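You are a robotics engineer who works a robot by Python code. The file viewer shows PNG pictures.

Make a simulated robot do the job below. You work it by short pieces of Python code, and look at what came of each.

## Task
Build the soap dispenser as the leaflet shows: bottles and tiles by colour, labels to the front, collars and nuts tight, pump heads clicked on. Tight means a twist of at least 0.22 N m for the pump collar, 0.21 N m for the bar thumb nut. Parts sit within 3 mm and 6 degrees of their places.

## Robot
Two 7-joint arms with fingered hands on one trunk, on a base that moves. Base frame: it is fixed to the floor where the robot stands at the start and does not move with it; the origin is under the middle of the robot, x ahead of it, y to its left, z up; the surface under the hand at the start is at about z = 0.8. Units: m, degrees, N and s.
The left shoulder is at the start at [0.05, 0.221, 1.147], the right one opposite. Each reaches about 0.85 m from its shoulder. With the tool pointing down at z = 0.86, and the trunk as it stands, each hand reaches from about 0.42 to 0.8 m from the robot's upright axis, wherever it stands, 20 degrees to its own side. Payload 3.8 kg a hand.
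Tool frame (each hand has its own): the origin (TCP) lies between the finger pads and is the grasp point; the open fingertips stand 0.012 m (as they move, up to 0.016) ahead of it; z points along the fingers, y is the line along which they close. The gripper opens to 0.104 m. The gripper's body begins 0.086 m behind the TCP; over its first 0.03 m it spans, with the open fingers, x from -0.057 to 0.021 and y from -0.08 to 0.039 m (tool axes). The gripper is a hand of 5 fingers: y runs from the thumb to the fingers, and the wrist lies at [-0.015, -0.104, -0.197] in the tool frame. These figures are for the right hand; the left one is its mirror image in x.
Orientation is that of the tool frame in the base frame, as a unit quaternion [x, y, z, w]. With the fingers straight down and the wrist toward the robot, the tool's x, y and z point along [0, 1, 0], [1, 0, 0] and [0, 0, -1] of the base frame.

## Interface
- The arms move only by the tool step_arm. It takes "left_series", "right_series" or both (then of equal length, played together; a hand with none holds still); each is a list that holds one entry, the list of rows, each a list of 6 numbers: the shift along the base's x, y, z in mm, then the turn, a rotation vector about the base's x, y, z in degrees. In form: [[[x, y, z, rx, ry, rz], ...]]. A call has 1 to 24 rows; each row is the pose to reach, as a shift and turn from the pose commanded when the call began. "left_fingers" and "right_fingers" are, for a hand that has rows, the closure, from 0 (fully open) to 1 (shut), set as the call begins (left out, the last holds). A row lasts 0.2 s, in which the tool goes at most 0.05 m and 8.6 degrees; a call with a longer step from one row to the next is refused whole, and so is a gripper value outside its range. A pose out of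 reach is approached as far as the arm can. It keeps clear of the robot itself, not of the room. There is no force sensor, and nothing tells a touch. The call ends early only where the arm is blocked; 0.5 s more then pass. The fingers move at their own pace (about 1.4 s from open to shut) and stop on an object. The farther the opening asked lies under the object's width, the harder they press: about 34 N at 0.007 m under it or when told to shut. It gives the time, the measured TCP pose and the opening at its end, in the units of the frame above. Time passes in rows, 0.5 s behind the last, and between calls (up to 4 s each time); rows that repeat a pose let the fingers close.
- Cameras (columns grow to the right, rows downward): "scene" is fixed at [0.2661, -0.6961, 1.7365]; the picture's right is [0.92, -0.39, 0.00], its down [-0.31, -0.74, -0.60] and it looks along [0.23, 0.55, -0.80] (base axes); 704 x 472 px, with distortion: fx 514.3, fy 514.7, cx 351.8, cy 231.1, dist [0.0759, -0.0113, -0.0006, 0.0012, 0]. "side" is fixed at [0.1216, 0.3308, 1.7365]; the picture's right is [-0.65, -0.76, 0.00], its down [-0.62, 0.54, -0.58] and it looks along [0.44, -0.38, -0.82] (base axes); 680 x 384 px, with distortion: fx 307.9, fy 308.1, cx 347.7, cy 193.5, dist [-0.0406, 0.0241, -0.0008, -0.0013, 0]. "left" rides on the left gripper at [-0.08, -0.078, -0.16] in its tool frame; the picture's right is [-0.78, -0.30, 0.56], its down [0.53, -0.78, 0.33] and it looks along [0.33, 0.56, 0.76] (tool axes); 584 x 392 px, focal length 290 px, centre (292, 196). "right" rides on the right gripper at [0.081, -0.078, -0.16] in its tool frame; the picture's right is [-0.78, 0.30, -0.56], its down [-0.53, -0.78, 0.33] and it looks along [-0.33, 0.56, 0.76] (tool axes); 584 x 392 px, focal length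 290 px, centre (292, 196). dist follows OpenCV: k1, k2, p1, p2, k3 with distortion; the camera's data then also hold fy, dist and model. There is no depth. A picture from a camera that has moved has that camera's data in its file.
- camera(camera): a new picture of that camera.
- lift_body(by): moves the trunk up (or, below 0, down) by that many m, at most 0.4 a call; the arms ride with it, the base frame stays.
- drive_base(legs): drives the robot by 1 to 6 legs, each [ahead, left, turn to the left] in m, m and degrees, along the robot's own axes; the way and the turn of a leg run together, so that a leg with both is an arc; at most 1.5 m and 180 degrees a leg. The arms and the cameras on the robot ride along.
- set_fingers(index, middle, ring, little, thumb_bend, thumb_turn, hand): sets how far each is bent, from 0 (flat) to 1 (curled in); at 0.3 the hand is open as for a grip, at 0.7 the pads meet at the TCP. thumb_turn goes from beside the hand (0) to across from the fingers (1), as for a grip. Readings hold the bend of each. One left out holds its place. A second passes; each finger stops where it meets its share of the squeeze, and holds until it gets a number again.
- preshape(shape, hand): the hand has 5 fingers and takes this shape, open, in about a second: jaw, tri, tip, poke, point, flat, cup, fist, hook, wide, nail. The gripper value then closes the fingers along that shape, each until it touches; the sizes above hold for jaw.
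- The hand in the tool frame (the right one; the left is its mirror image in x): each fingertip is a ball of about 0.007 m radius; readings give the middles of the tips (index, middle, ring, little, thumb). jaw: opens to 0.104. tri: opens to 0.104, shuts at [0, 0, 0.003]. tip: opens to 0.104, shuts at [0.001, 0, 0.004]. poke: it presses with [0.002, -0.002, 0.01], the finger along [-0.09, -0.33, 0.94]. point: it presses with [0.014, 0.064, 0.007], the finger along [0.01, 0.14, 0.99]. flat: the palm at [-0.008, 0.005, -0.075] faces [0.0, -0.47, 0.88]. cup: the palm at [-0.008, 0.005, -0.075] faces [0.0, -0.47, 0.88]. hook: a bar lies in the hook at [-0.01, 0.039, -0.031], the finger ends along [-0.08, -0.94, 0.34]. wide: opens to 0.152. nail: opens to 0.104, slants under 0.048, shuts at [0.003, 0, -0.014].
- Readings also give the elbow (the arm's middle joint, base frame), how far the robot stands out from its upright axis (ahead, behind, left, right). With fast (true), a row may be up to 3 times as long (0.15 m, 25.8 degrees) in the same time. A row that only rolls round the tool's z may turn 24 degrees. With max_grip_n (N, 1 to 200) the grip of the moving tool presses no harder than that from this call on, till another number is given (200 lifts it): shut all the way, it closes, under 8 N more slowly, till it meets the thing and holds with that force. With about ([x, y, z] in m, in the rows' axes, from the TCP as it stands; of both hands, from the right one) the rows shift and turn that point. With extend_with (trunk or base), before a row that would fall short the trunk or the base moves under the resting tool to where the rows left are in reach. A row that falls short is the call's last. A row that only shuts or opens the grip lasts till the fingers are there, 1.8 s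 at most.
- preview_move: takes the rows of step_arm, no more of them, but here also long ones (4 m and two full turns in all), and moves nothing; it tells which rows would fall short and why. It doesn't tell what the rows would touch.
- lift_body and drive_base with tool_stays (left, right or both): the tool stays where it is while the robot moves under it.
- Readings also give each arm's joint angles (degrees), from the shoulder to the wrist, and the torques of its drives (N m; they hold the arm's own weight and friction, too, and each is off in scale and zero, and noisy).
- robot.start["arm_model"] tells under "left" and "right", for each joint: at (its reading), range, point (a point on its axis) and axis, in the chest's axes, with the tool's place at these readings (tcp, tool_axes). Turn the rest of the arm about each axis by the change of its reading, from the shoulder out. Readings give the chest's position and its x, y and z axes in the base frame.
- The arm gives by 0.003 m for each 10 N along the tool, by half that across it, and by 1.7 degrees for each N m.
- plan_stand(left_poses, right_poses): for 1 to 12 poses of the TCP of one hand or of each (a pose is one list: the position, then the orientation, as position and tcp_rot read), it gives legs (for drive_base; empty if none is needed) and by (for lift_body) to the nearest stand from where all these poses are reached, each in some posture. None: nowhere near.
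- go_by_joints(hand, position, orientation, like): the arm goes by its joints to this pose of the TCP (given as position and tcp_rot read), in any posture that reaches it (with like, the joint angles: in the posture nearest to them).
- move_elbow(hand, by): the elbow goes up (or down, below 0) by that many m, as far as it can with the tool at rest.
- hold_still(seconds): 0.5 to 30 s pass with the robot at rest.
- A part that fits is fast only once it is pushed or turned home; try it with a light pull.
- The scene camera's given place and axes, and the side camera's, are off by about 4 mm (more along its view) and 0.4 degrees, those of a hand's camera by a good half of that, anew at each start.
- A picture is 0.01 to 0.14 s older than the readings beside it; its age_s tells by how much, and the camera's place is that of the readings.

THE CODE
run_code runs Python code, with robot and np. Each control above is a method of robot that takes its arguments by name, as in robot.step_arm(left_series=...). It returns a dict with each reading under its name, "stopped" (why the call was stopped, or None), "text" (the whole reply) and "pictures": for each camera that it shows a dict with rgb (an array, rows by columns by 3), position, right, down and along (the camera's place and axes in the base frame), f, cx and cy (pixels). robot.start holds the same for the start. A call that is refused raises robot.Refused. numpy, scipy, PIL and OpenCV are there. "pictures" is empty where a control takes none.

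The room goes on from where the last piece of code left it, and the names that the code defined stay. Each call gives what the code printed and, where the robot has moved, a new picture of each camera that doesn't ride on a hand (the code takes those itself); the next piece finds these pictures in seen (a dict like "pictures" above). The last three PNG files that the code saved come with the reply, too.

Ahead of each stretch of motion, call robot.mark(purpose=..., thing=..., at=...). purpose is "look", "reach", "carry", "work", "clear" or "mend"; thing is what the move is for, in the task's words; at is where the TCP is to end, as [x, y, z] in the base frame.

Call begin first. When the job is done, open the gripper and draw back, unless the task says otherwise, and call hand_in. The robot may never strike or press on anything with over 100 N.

Request:
begin()

```text
The code runs in /workdir/runs/start0.
t: 0.0
left_position: [0.4668, 0.1202, 1.0536]
left_tcp_rot: [0.707, 0.707, 0.0, 0.001]
left_opening: 0.1038
left_shape: jaw
left_bend: [0.3, 0.3, 0.3, 0.3, 0.3, 0.97]
left_fingertips: [[-0.0052, 0.0583, 0.004], [0.011, 0.0595, 0.004], [0.0274, 0.06, -0.0004], [0.0428, 0.0571, -0.0187], [0.0, -0.0583, 0.0022]]
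left_joint angles: [66.8, 34.3, -37.2, 125.3, 45.1, -115.2, 54.1]
left_joint torques: [14.92, 0.73, 5.65, 0.73, -0.59, 0.56, 0.13]
left_elbow: [0.2757, 0.3686, 1.0374]
right_position: [0.4367, -0.3313, 1.0637]
right_tcp_rot: [0.707, 0.707, 0.0, 0.0]
right_opening: 0.1038
right_shape: jaw
right_bend: [0.3, 0.3, 0.3, 0.3, 0.3, 0.97]
right_fingertips: [[0.0064, 0.0589, 0.0023], [-0.0107, 0.0595, 0.0042], [-0.0286, 0.0588, 0.0001], [-0.0425, 0.0572, -0.0186], [0.0001, -0.0588, 0.0028]]
right_joint angles: [13.9, 84.4, 18.6, 127.6, 78.4, -82.9, 36.0]
right_joint torques: [4.82, 10.25, 8.67, -0.12, -0.23, 0.97, 0.21]
right_elbow: [0.0801, -0.5156, 1.1312]
trunk travel left (down, up): [-0.225, 0.231]
robot x, y, heading: [-0.0016, 0.0022, -0.2]
stands out: [0.542, 0.316, 0.443, 0.583]
chest position: [0.0116, 0.0009, 1.1527]
chest axes: [[0.99, 0.0, -0.141], [0.0, 1.0, 0.0001], [0.141, -0.0001, 0.99]]
at 0 s; pictures: scene, side
```

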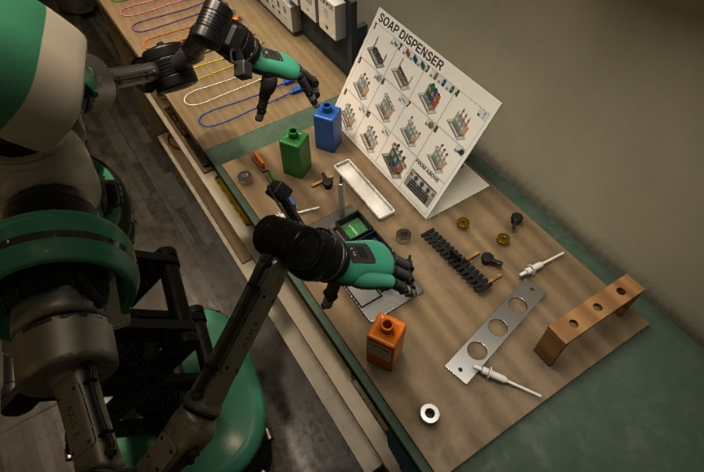

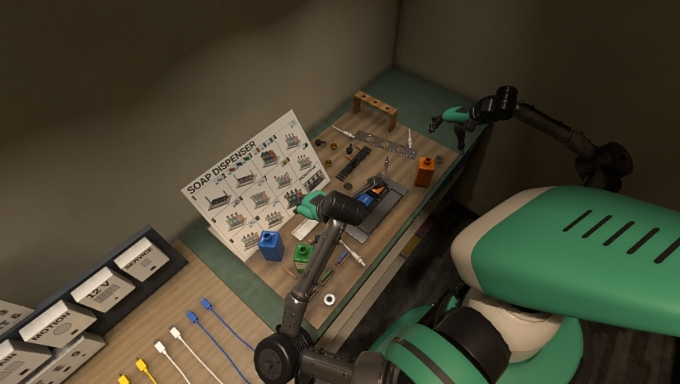

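```python
from PIL import Image
import cv2, json
print(robot.start.keys())
print(robot.start['arm_model'])
P={}
for c in ['scene','side','left','right']:
    r=robot.camera(camera=c)
    P[c]=r['pictures'][c]
    print(c,{k:v for k,v in P[c].items() if k!='rgb'})
def save(p,name,s=2,box=None):
    a=p['rgb'] if isinstance(p,dict) else p
    im=Image.fromarray(np.asarray(a).astype(np.uint8))
    if box: im=im.crop(box)
    im=im.resize((int(im.width*s),int(im.height*s)),Image.LANCZOS)
    im.save(name)
save(P['left'],'l.png');save(P['right'],'r.png');save(P['scene'],'s.png',5,(320,0,520,230))
```

```text
dict_keys(['stopped', 'text', 't', 'left_position', 'left_tcp_rot', 'left_opening', 'left_shape', 'left_bend', 'left_fingertips', 'left_joint angles', 'left_joint torques', 'left_elbow', 'right_position', 'right_tcp_rot', 'right_opening', 'right_shape', 'right_bend', 'right_fingertips', 'right_joint angles', 'right_joint torques', 'right_elbow', 'trunk travel left (down, up)', 'robot x, y, heading', 'stands out', 'chest position', 'chest axes', 'pictures', 'arm_model'])
{'left': {'at': [66.79, 34.33, -37.17, 125.25, 45.07, -115.15, 54.07], 'range': [[-66.0, 170.0], [-23.0, 147.0], [-147.0, 147.0], [2.0, 144.0], [-164.0, 164.0], [-115.0, 115.0], [-172.0, 172.0]], 'point': [[0.0397, 0.1521, 0.0002], [0.0397, 0.2212, 0.0002], [0.1062, 0.2706, -0.0283], [0.2799, 0.3711, -0.0771], [0.3167, 0.2993, -0.0038], [0.3332, 0.1358, 0.1471], [0.3722, 0.1358, 0.1082]], 'axis': [[0.0, -1.0, 0.0001], [0.3939, 0.0, 0.9191], [-0.759, -0.5639, 0.3253], [0.175, -0.6581, -0.7323], [-0.074, 0.7329, -0.6763], [-0.5714, -0.5869, -0.5735], [-0.7083, -0.0001, 0.7059]], 'slides': [False, False, False, False, False, False, False], 'tcp': [0.4644, 0.1208, -0.0335], 'tool_axes': [[-0.0002, 1.0, 0.0],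 [0.99, 0.0002, 0.1409], [0.1409, 0.0, -0.99]]}, 'right': {'at': [13.86, 84.44, 18.6, 127.59, 78.35, -82.91, 35.98], 'range': [[-66.0, 170.0], [-23.0, 147.0], [-147.0, 147.0], [2.0, 144.0], [-164.0, 164.0], [-115.0, 115.0], [-172.0, 172.0]], 'point': [[0.0397, -0.152, 0.0002], [0.0397, -0.221, 0.0002], [0.0417, -0.3082, -0.008], [0.0715, -0.5126, -0.0114], [0.1559, -0.4753, 0.0466], [0.3019, -0.3454, 0.154], [0.3409, -0.3454, 0.1152]], 'axis': [[0.0, -1.0, 0.0001], [-0.9708, 0.0, -0.2397], [0.0232, -0.9953, -0.094], [-0.5358, -0.0918, 0.8393], [0.6546, 0.5827, 0.4816], [0.4141, -0.8094, 0.4164], [0.7084, -0.0007, -0.7058]], 'slides': [False, False, False, False, False, False, False], 'tcp': [0.4332, -0.3305, -0.0265], 'tool_axes': [[0.0007, 1.0, -0.0002], [0.99, -0.0007, 0.1409], [0.1409, -0.0003, -0.99]]}}
scene {'position': array([ 0.2661, -0.6961,  1.7365]), 'right': array([ 0.922 , -0.3871,  0.    ]), 'down': array([-0.3092, -0.7364, -0.6017]), 'along': array([ 0.2329,  0.5548, -0.7987]), 'f': 514.3, 'cx': 351.8, 'cy': 231.1, 'fy': 514.7, 'dist': array([ 0.0759, -0.0113, -0.0006,  0.0012,  0.    ]), 'model': 'radial', 'age_s': 0.087}
side {'position': array([0.1216, 0.3308, 1.7365]), 'right': array([-0.6545, -0.7561,  0.    ]), 'down': array([-0.6183,  0.5353, -0.5754]), 'along': array([ 0.4351, -0.3766, -0.8178]), 'f': 307.9, 'cx': 347.7, 'cy': 193.5, 'fy': 308.1, 'dist': array([-0.0406,  0.0241, -0.0008, -0.0013,  0.    ]), 'model': 'radial', 'age_s': 0.1}
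left {'position': array([0.3874, 0.0404, 1.2125]), 'right': array([-0.2963, -0.776 , -0.5568]), 'down': array([-0.7769,  0.5349, -0.3321]), 'along': array([ 0.5554,  0.3342, -0.7614]), 'f': 289.5, 'cx': 292.0, 'cy': 196.0, 'age_s': 0.028}
right {'position': array([ 0.358 , -0.2507,  1.2258]), 'right': array([ 0.2955, -0.7757,  0.5577]), 'down': array([-0.7778, -0.5342, -0.3311]), 'along': array([ 0.5548, -0.3359, -0.7611]), 'f': 289.5, 'cx': 292.0, 'cy': 196.0, 'age_s': 0.04}
at 0 s; pictures: l.png, r.png, s.png
```

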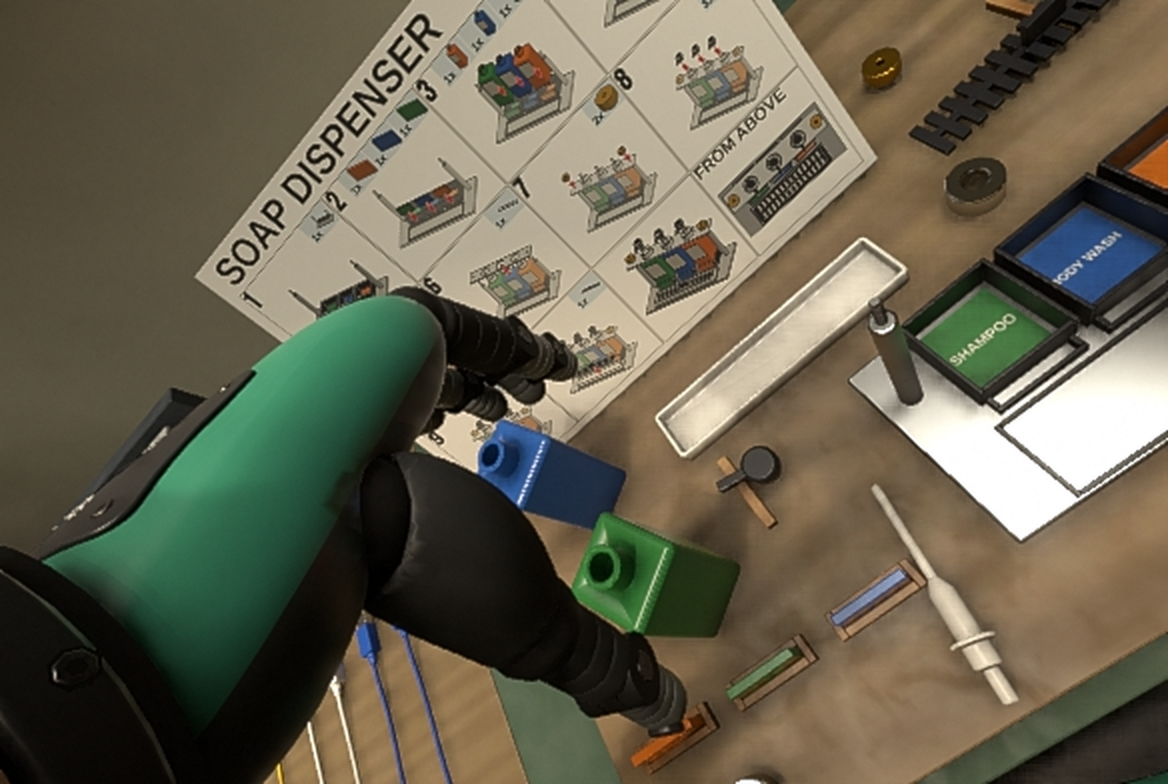

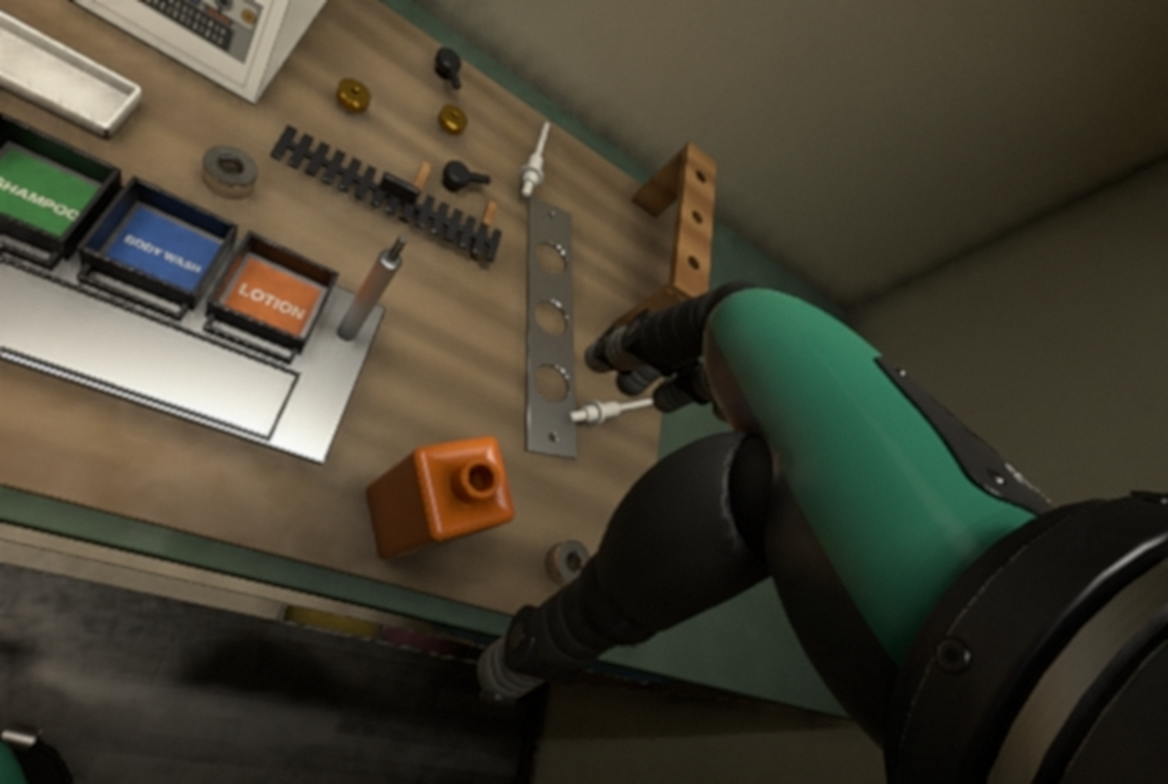

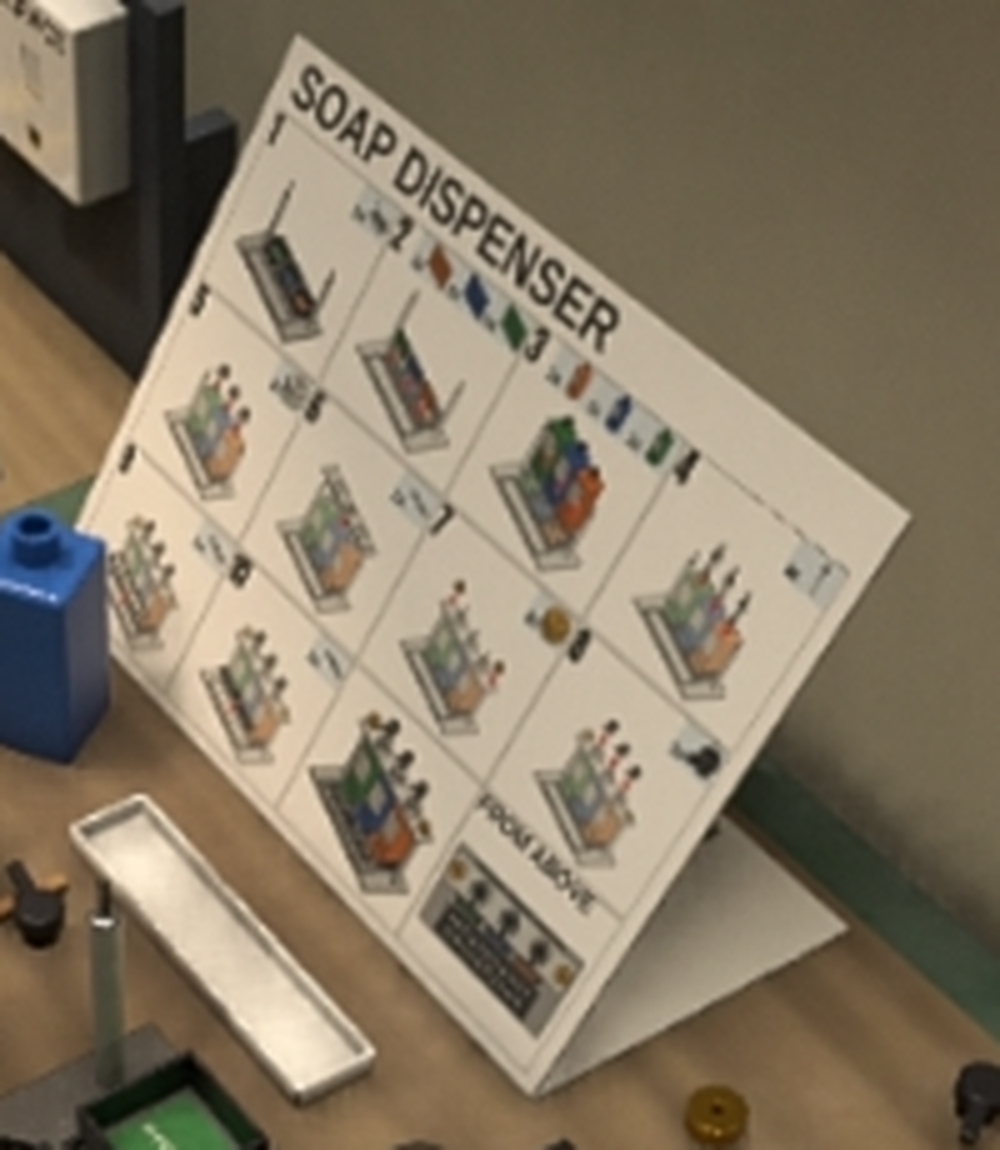

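```python
from scipy.spatial.transform import Rotation as Rot
def shot(c,n=6):
    ps=[robot.camera(camera=c)['pictures'][c] for _ in range(n)]
    p=dict(ps[-1]); p['rgb']=np.mean([q['rgb'].astype(np.float32) for q in ps],0)
    return p
def Kd(p):
    K=np.array([[p['f'],0,p['cx']],[0,p.get('fy',p['f']),p['cy']],[0,0,1.]])
    return K,np.array(p.get('dist',np.zeros(5)),float)
def Rc(p):
    R=np.array([p['right'],p['down'],p['along']],float)
    u,s,vt=np.linalg.svd(R); return u@vt
def proj(p,X):
    X=np.asarray(X,float); sh=X.shape[:-1]; X=X.reshape(-1,3)
    K,d=Kd(p); Y=(X-p['position'])@Rc(p).T
    x=Y[:,0]/Y[:,2]; y=Y[:,1]/Y[:,2]; r2=x*x+y*y
    g=1+d[0]*r2+d[1]*r2*r2
    xx=x*g+2*d[2]*x*y+d[3]*(r2+2*x*x); yy=y*g+d[2]*(r2+2*y*y)+2*d[3]*x*y
    uv=np.stack([xx*K[0,0]+K[0,2],yy*K[1,1]+K[1,2]],1)
    uv[Y[:,2]<=0]=-1e4
    return uv.reshape(sh+(2,))
def ray(p,uv):
    K,d=Kd(p)
    n=cv2.undistortPoints(np.array([[uv]],float),K,d)[0,0]
    v=np.array([n[0],n[1],1.])@Rc(p); return v/np.linalg.norm(v)
def onz(p,uv,z):
    v=ray(p,uv); o=np.array(p['position']); return o+v*(z-o[2])/v[2]
def tri(*obs):
    A=np.zeros((3,3));b=np.zeros(3)
    for p,uv in obs:
        v=ray(p,uv);M=np.eye(3)-np.outer(v,v);A+=M;b+=M@p['position']
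    X=np.linalg.solve(A,b)
    return X,[np.round(proj(p,X)-uv,1) for p,uv in obs]
np.set_printoptions(precision=4,suppress=True)
P={c:shot(c,12) for c in ['scene','side','left','right']}
P0=dict(P)
print(np.abs(P['left']['rgb']-robot.camera(camera='left')['pictures']['left']['rgb']).mean())
def warp(p,quad,W,H,name):
    M=cv2.getPerspectiveTransform(np.float32([[0,0],[W,0],[W,H],[0,H]]),np.float32(quad))
    o=cv2.warpPerspective(p['rgb'].astype(np.float32),M,(W,H),flags=cv2.INTER_LANCZOS4|cv2.WARP_INVERSE_MAP)
    Image.fromarray(np.clip(o,0,255).astype(np.uint8)).save(name)
warp(P['scene'],[[379.5,7],[502,103],[427,218.5],[329,119]],1400,1100,'a.png')
save(P['left'],'b.png',5,(90,0,450,240))
save(P['side'],'c.png',4,(170,70,500,330))
```

```text
3.7174573
at 0 s; pictures: a.png, b.png, c.png
```

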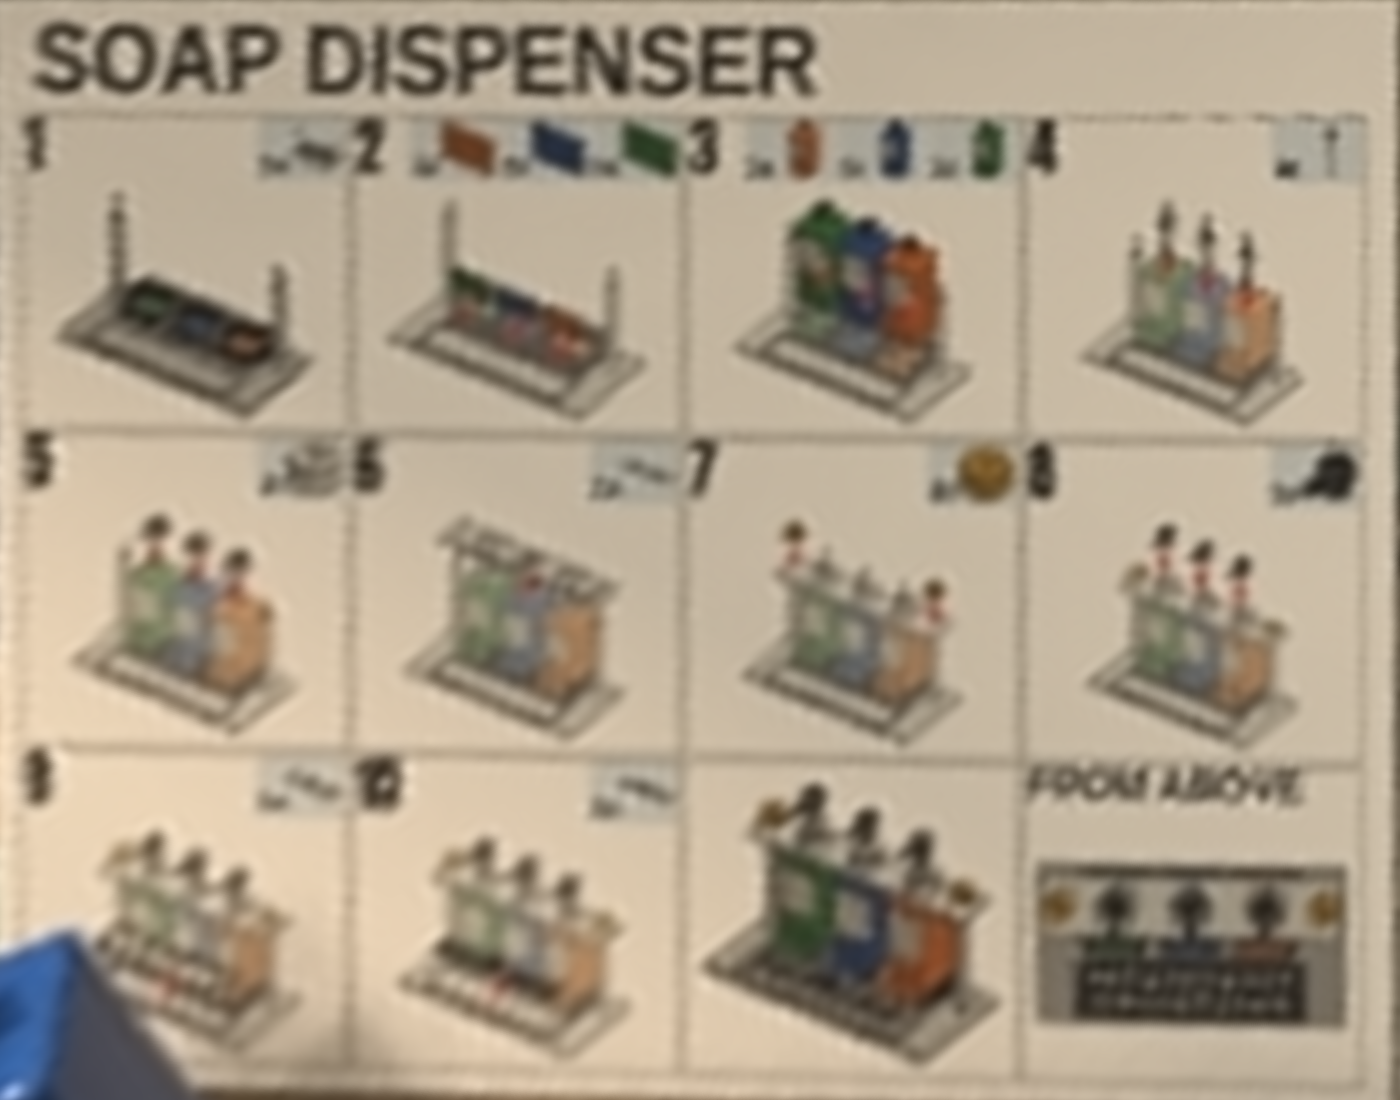

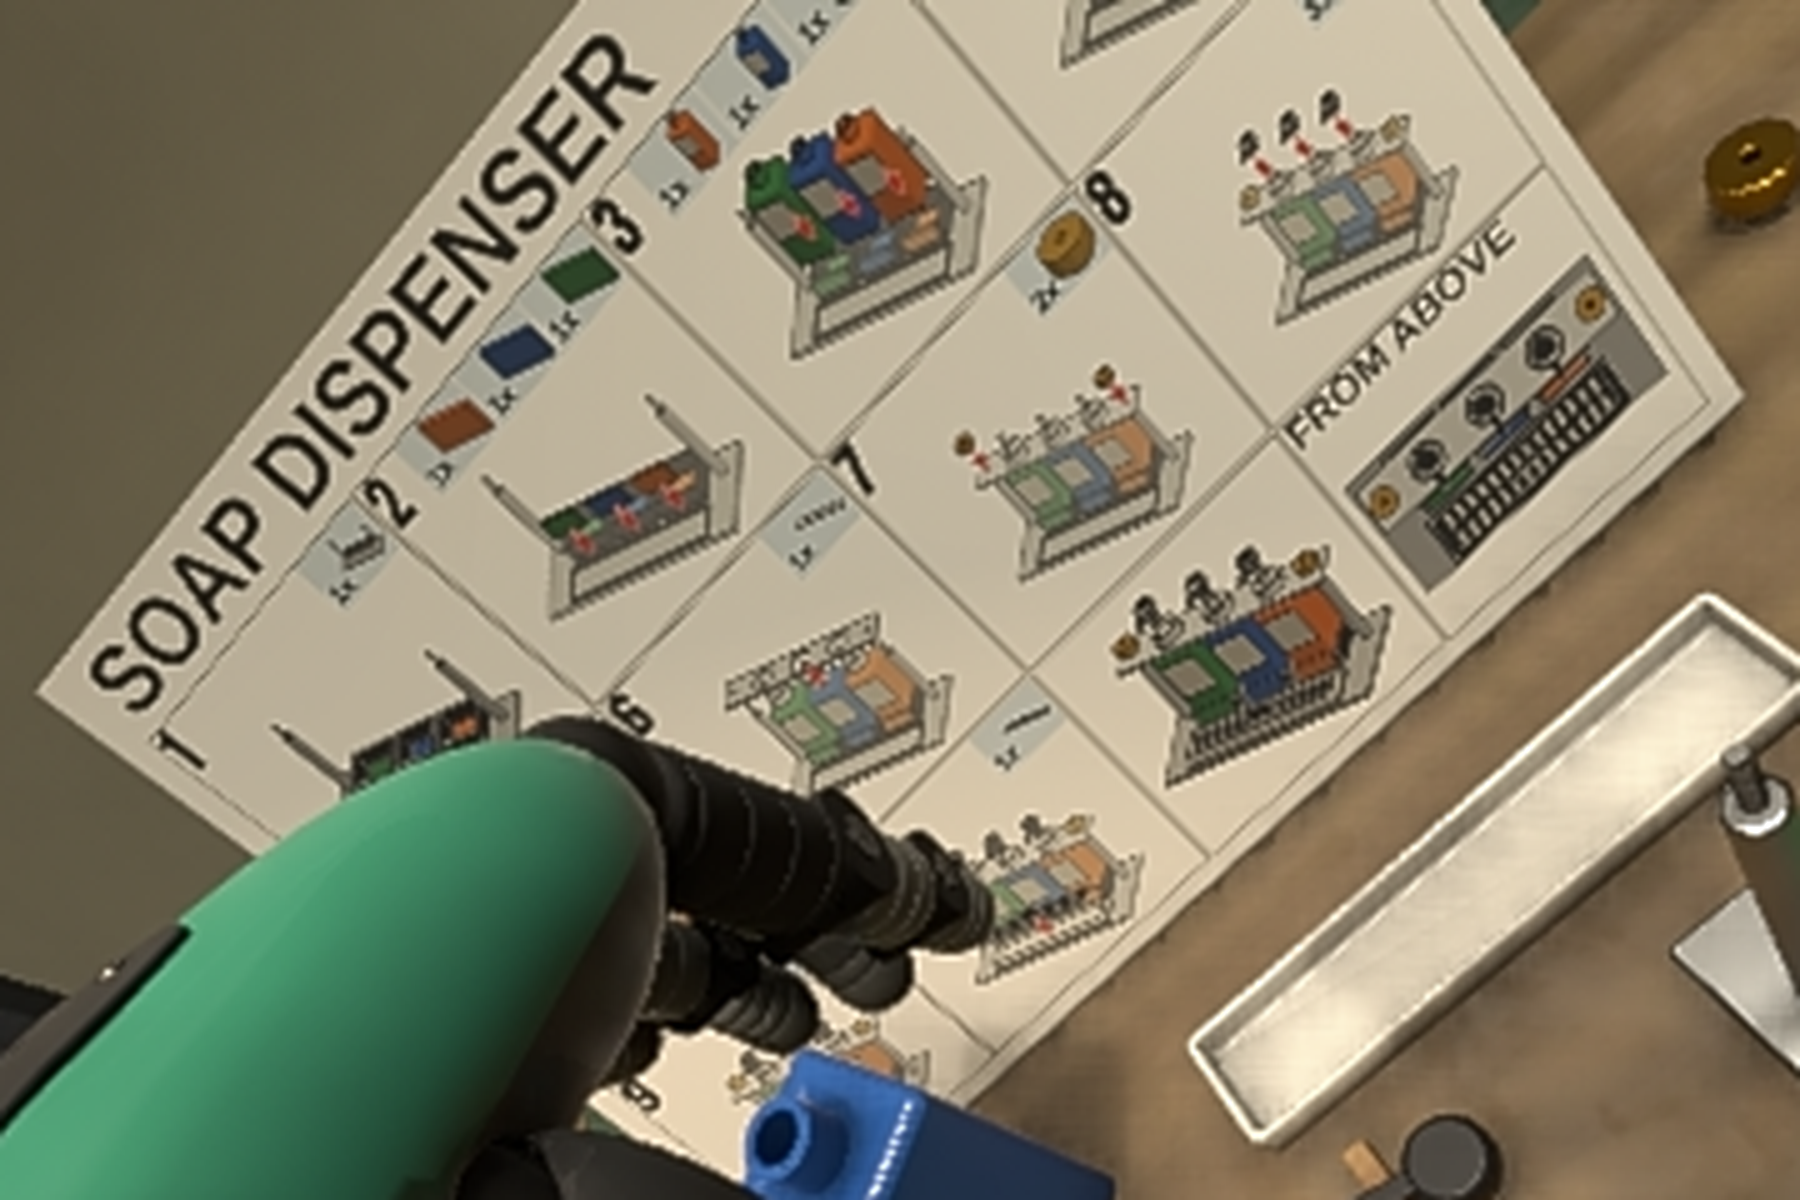

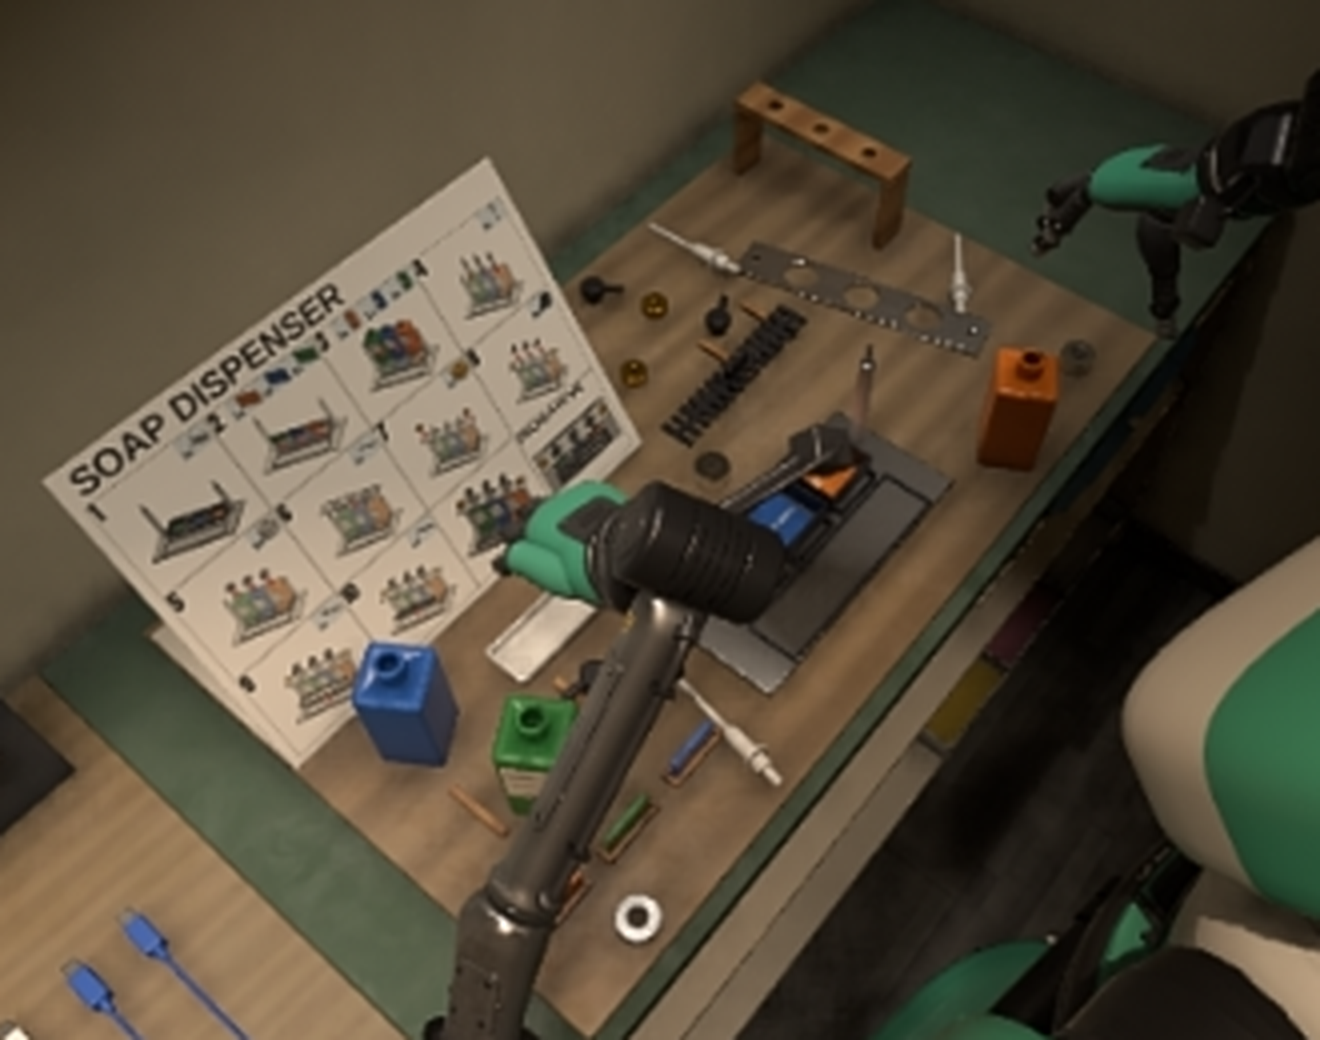

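```python
from PIL import ImageDraw
def ortho(p,z,x0,x1,y0,y1,res=0.0006,name=None,grid=0.05,gain=1.,pts=None):
    xs=np.arange(x1,x0,-res); ys=np.arange(y1,y0,-res)
    X,Y=np.meshgrid(xs,ys,indexing='ij')
    uv=proj(p,np.stack([X,Y,np.full_like(X,z)],-1)).astype(np.float32)
    o=cv2.remap(p['rgb'].astype(np.float32),uv[...,0],uv[...,1],cv2.INTER_CUBIC)
    o=255*(np.clip(o,0,255)/255)**(1/gain)
    im=Image.fromarray(np.clip(o,0,255).astype(np.uint8)); d=ImageDraw.Draw(im,'RGBA')
    if grid:
        for x in np.arange(np.ceil(x0/grid-1e-6)*grid,x1,grid):
            r=(x1-x)/res; d.line([(0,r),(im.width,r)],fill=(0,255,255,70)); d.text((2,r),'%.3f'%x,fill=(255,255,0))
        for y in np.arange(np.ceil(y0/grid-1e-6)*grid,y1,grid):
            c=(y1-y)/res; d.line([(c,0),(c,im.height)],fill=(0,255,255,70)); d.text((c+2,2),'%.3f'%y,fill=(255,255,0))
    if pts is not None:
        for q in pts:
            c=(y1-q[1])/res; r=(x1-q[0])/res; d.ellipse([c-2,r-2,c+2,r+2],fill=(255,0,0))
    if name: im.save(name)
    return im
save(P['left'],'a.png',5,(290,0,584,260))
save(P['left'],'b.png',5,(230,190,584,392))
save(P['right'],'c.png',4,(0,0,380,300))
```

```text
at 0 s; pictures: a.png, b.png, c.png
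```

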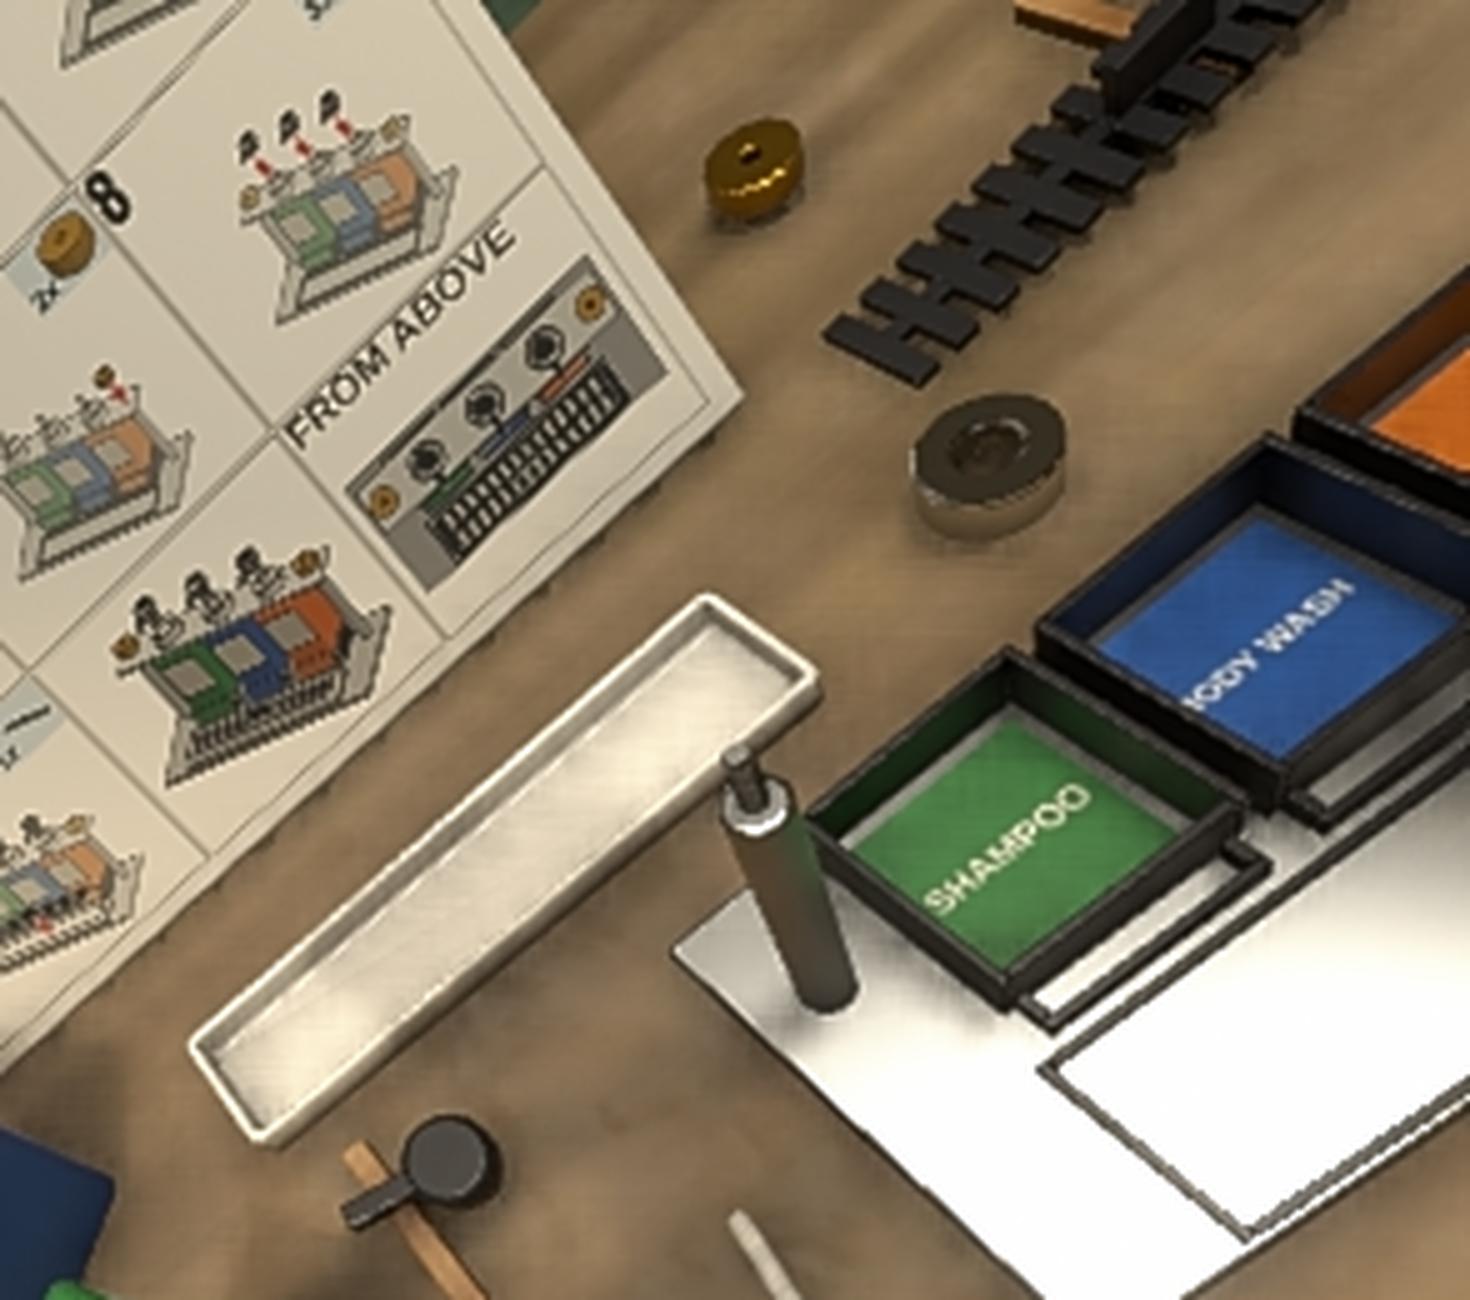

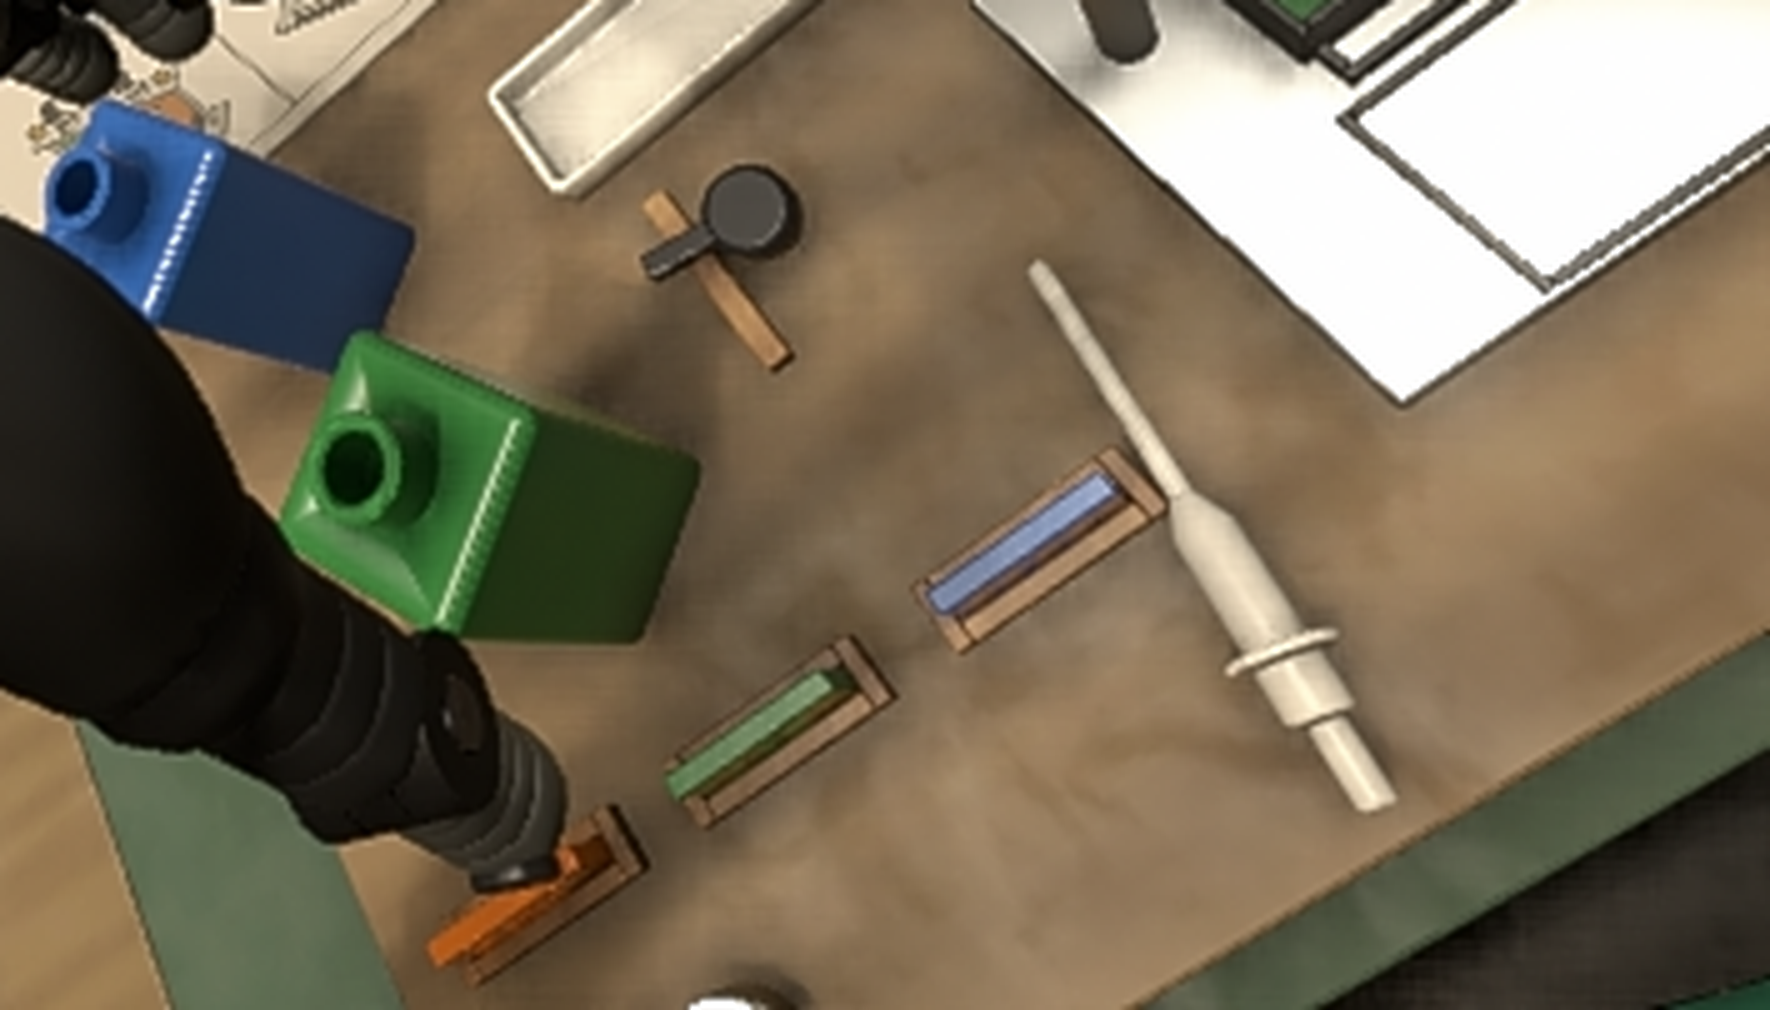

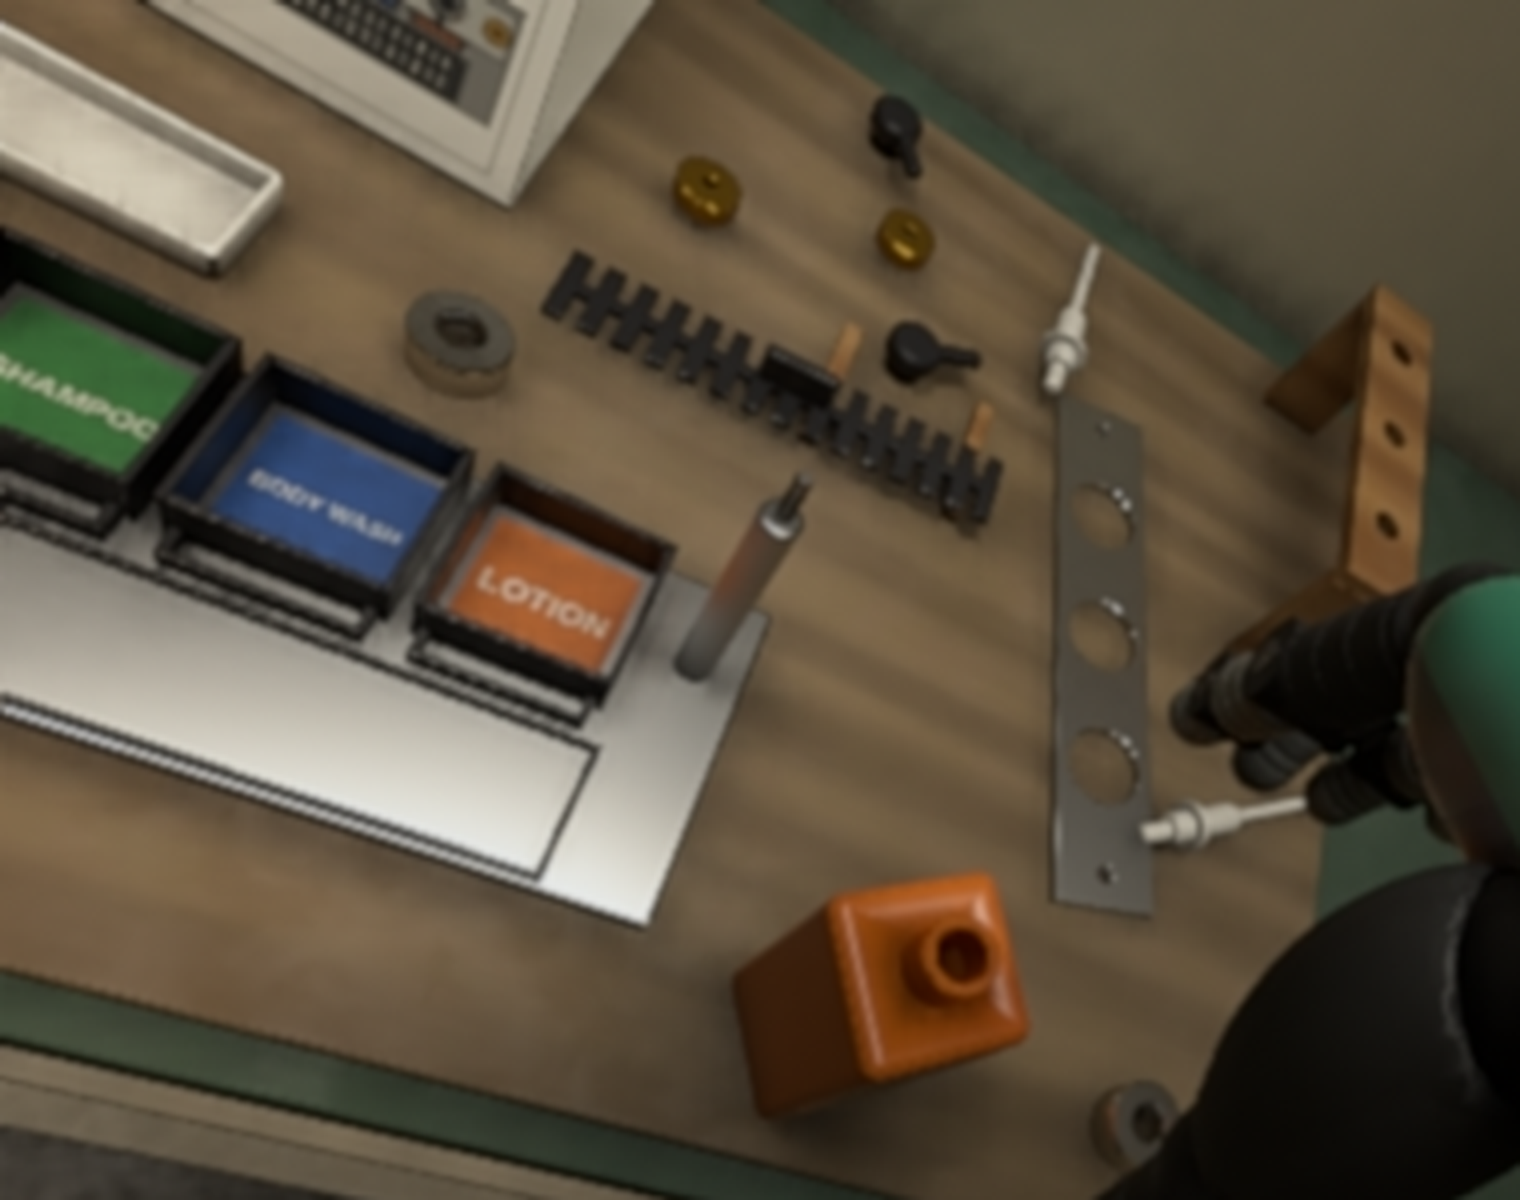

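```python
save(P['scene'],'a.png',6,(210,90,430,300))
save(P['scene'],'b.png',5,(350,190,670,440))
ortho(P['scene'],0.8,0.3,0.9,-0.55,0.5,name='c.png',gain=1.3)
```

```text
at 0 s; pictures: a.png, b.png, c.png
```

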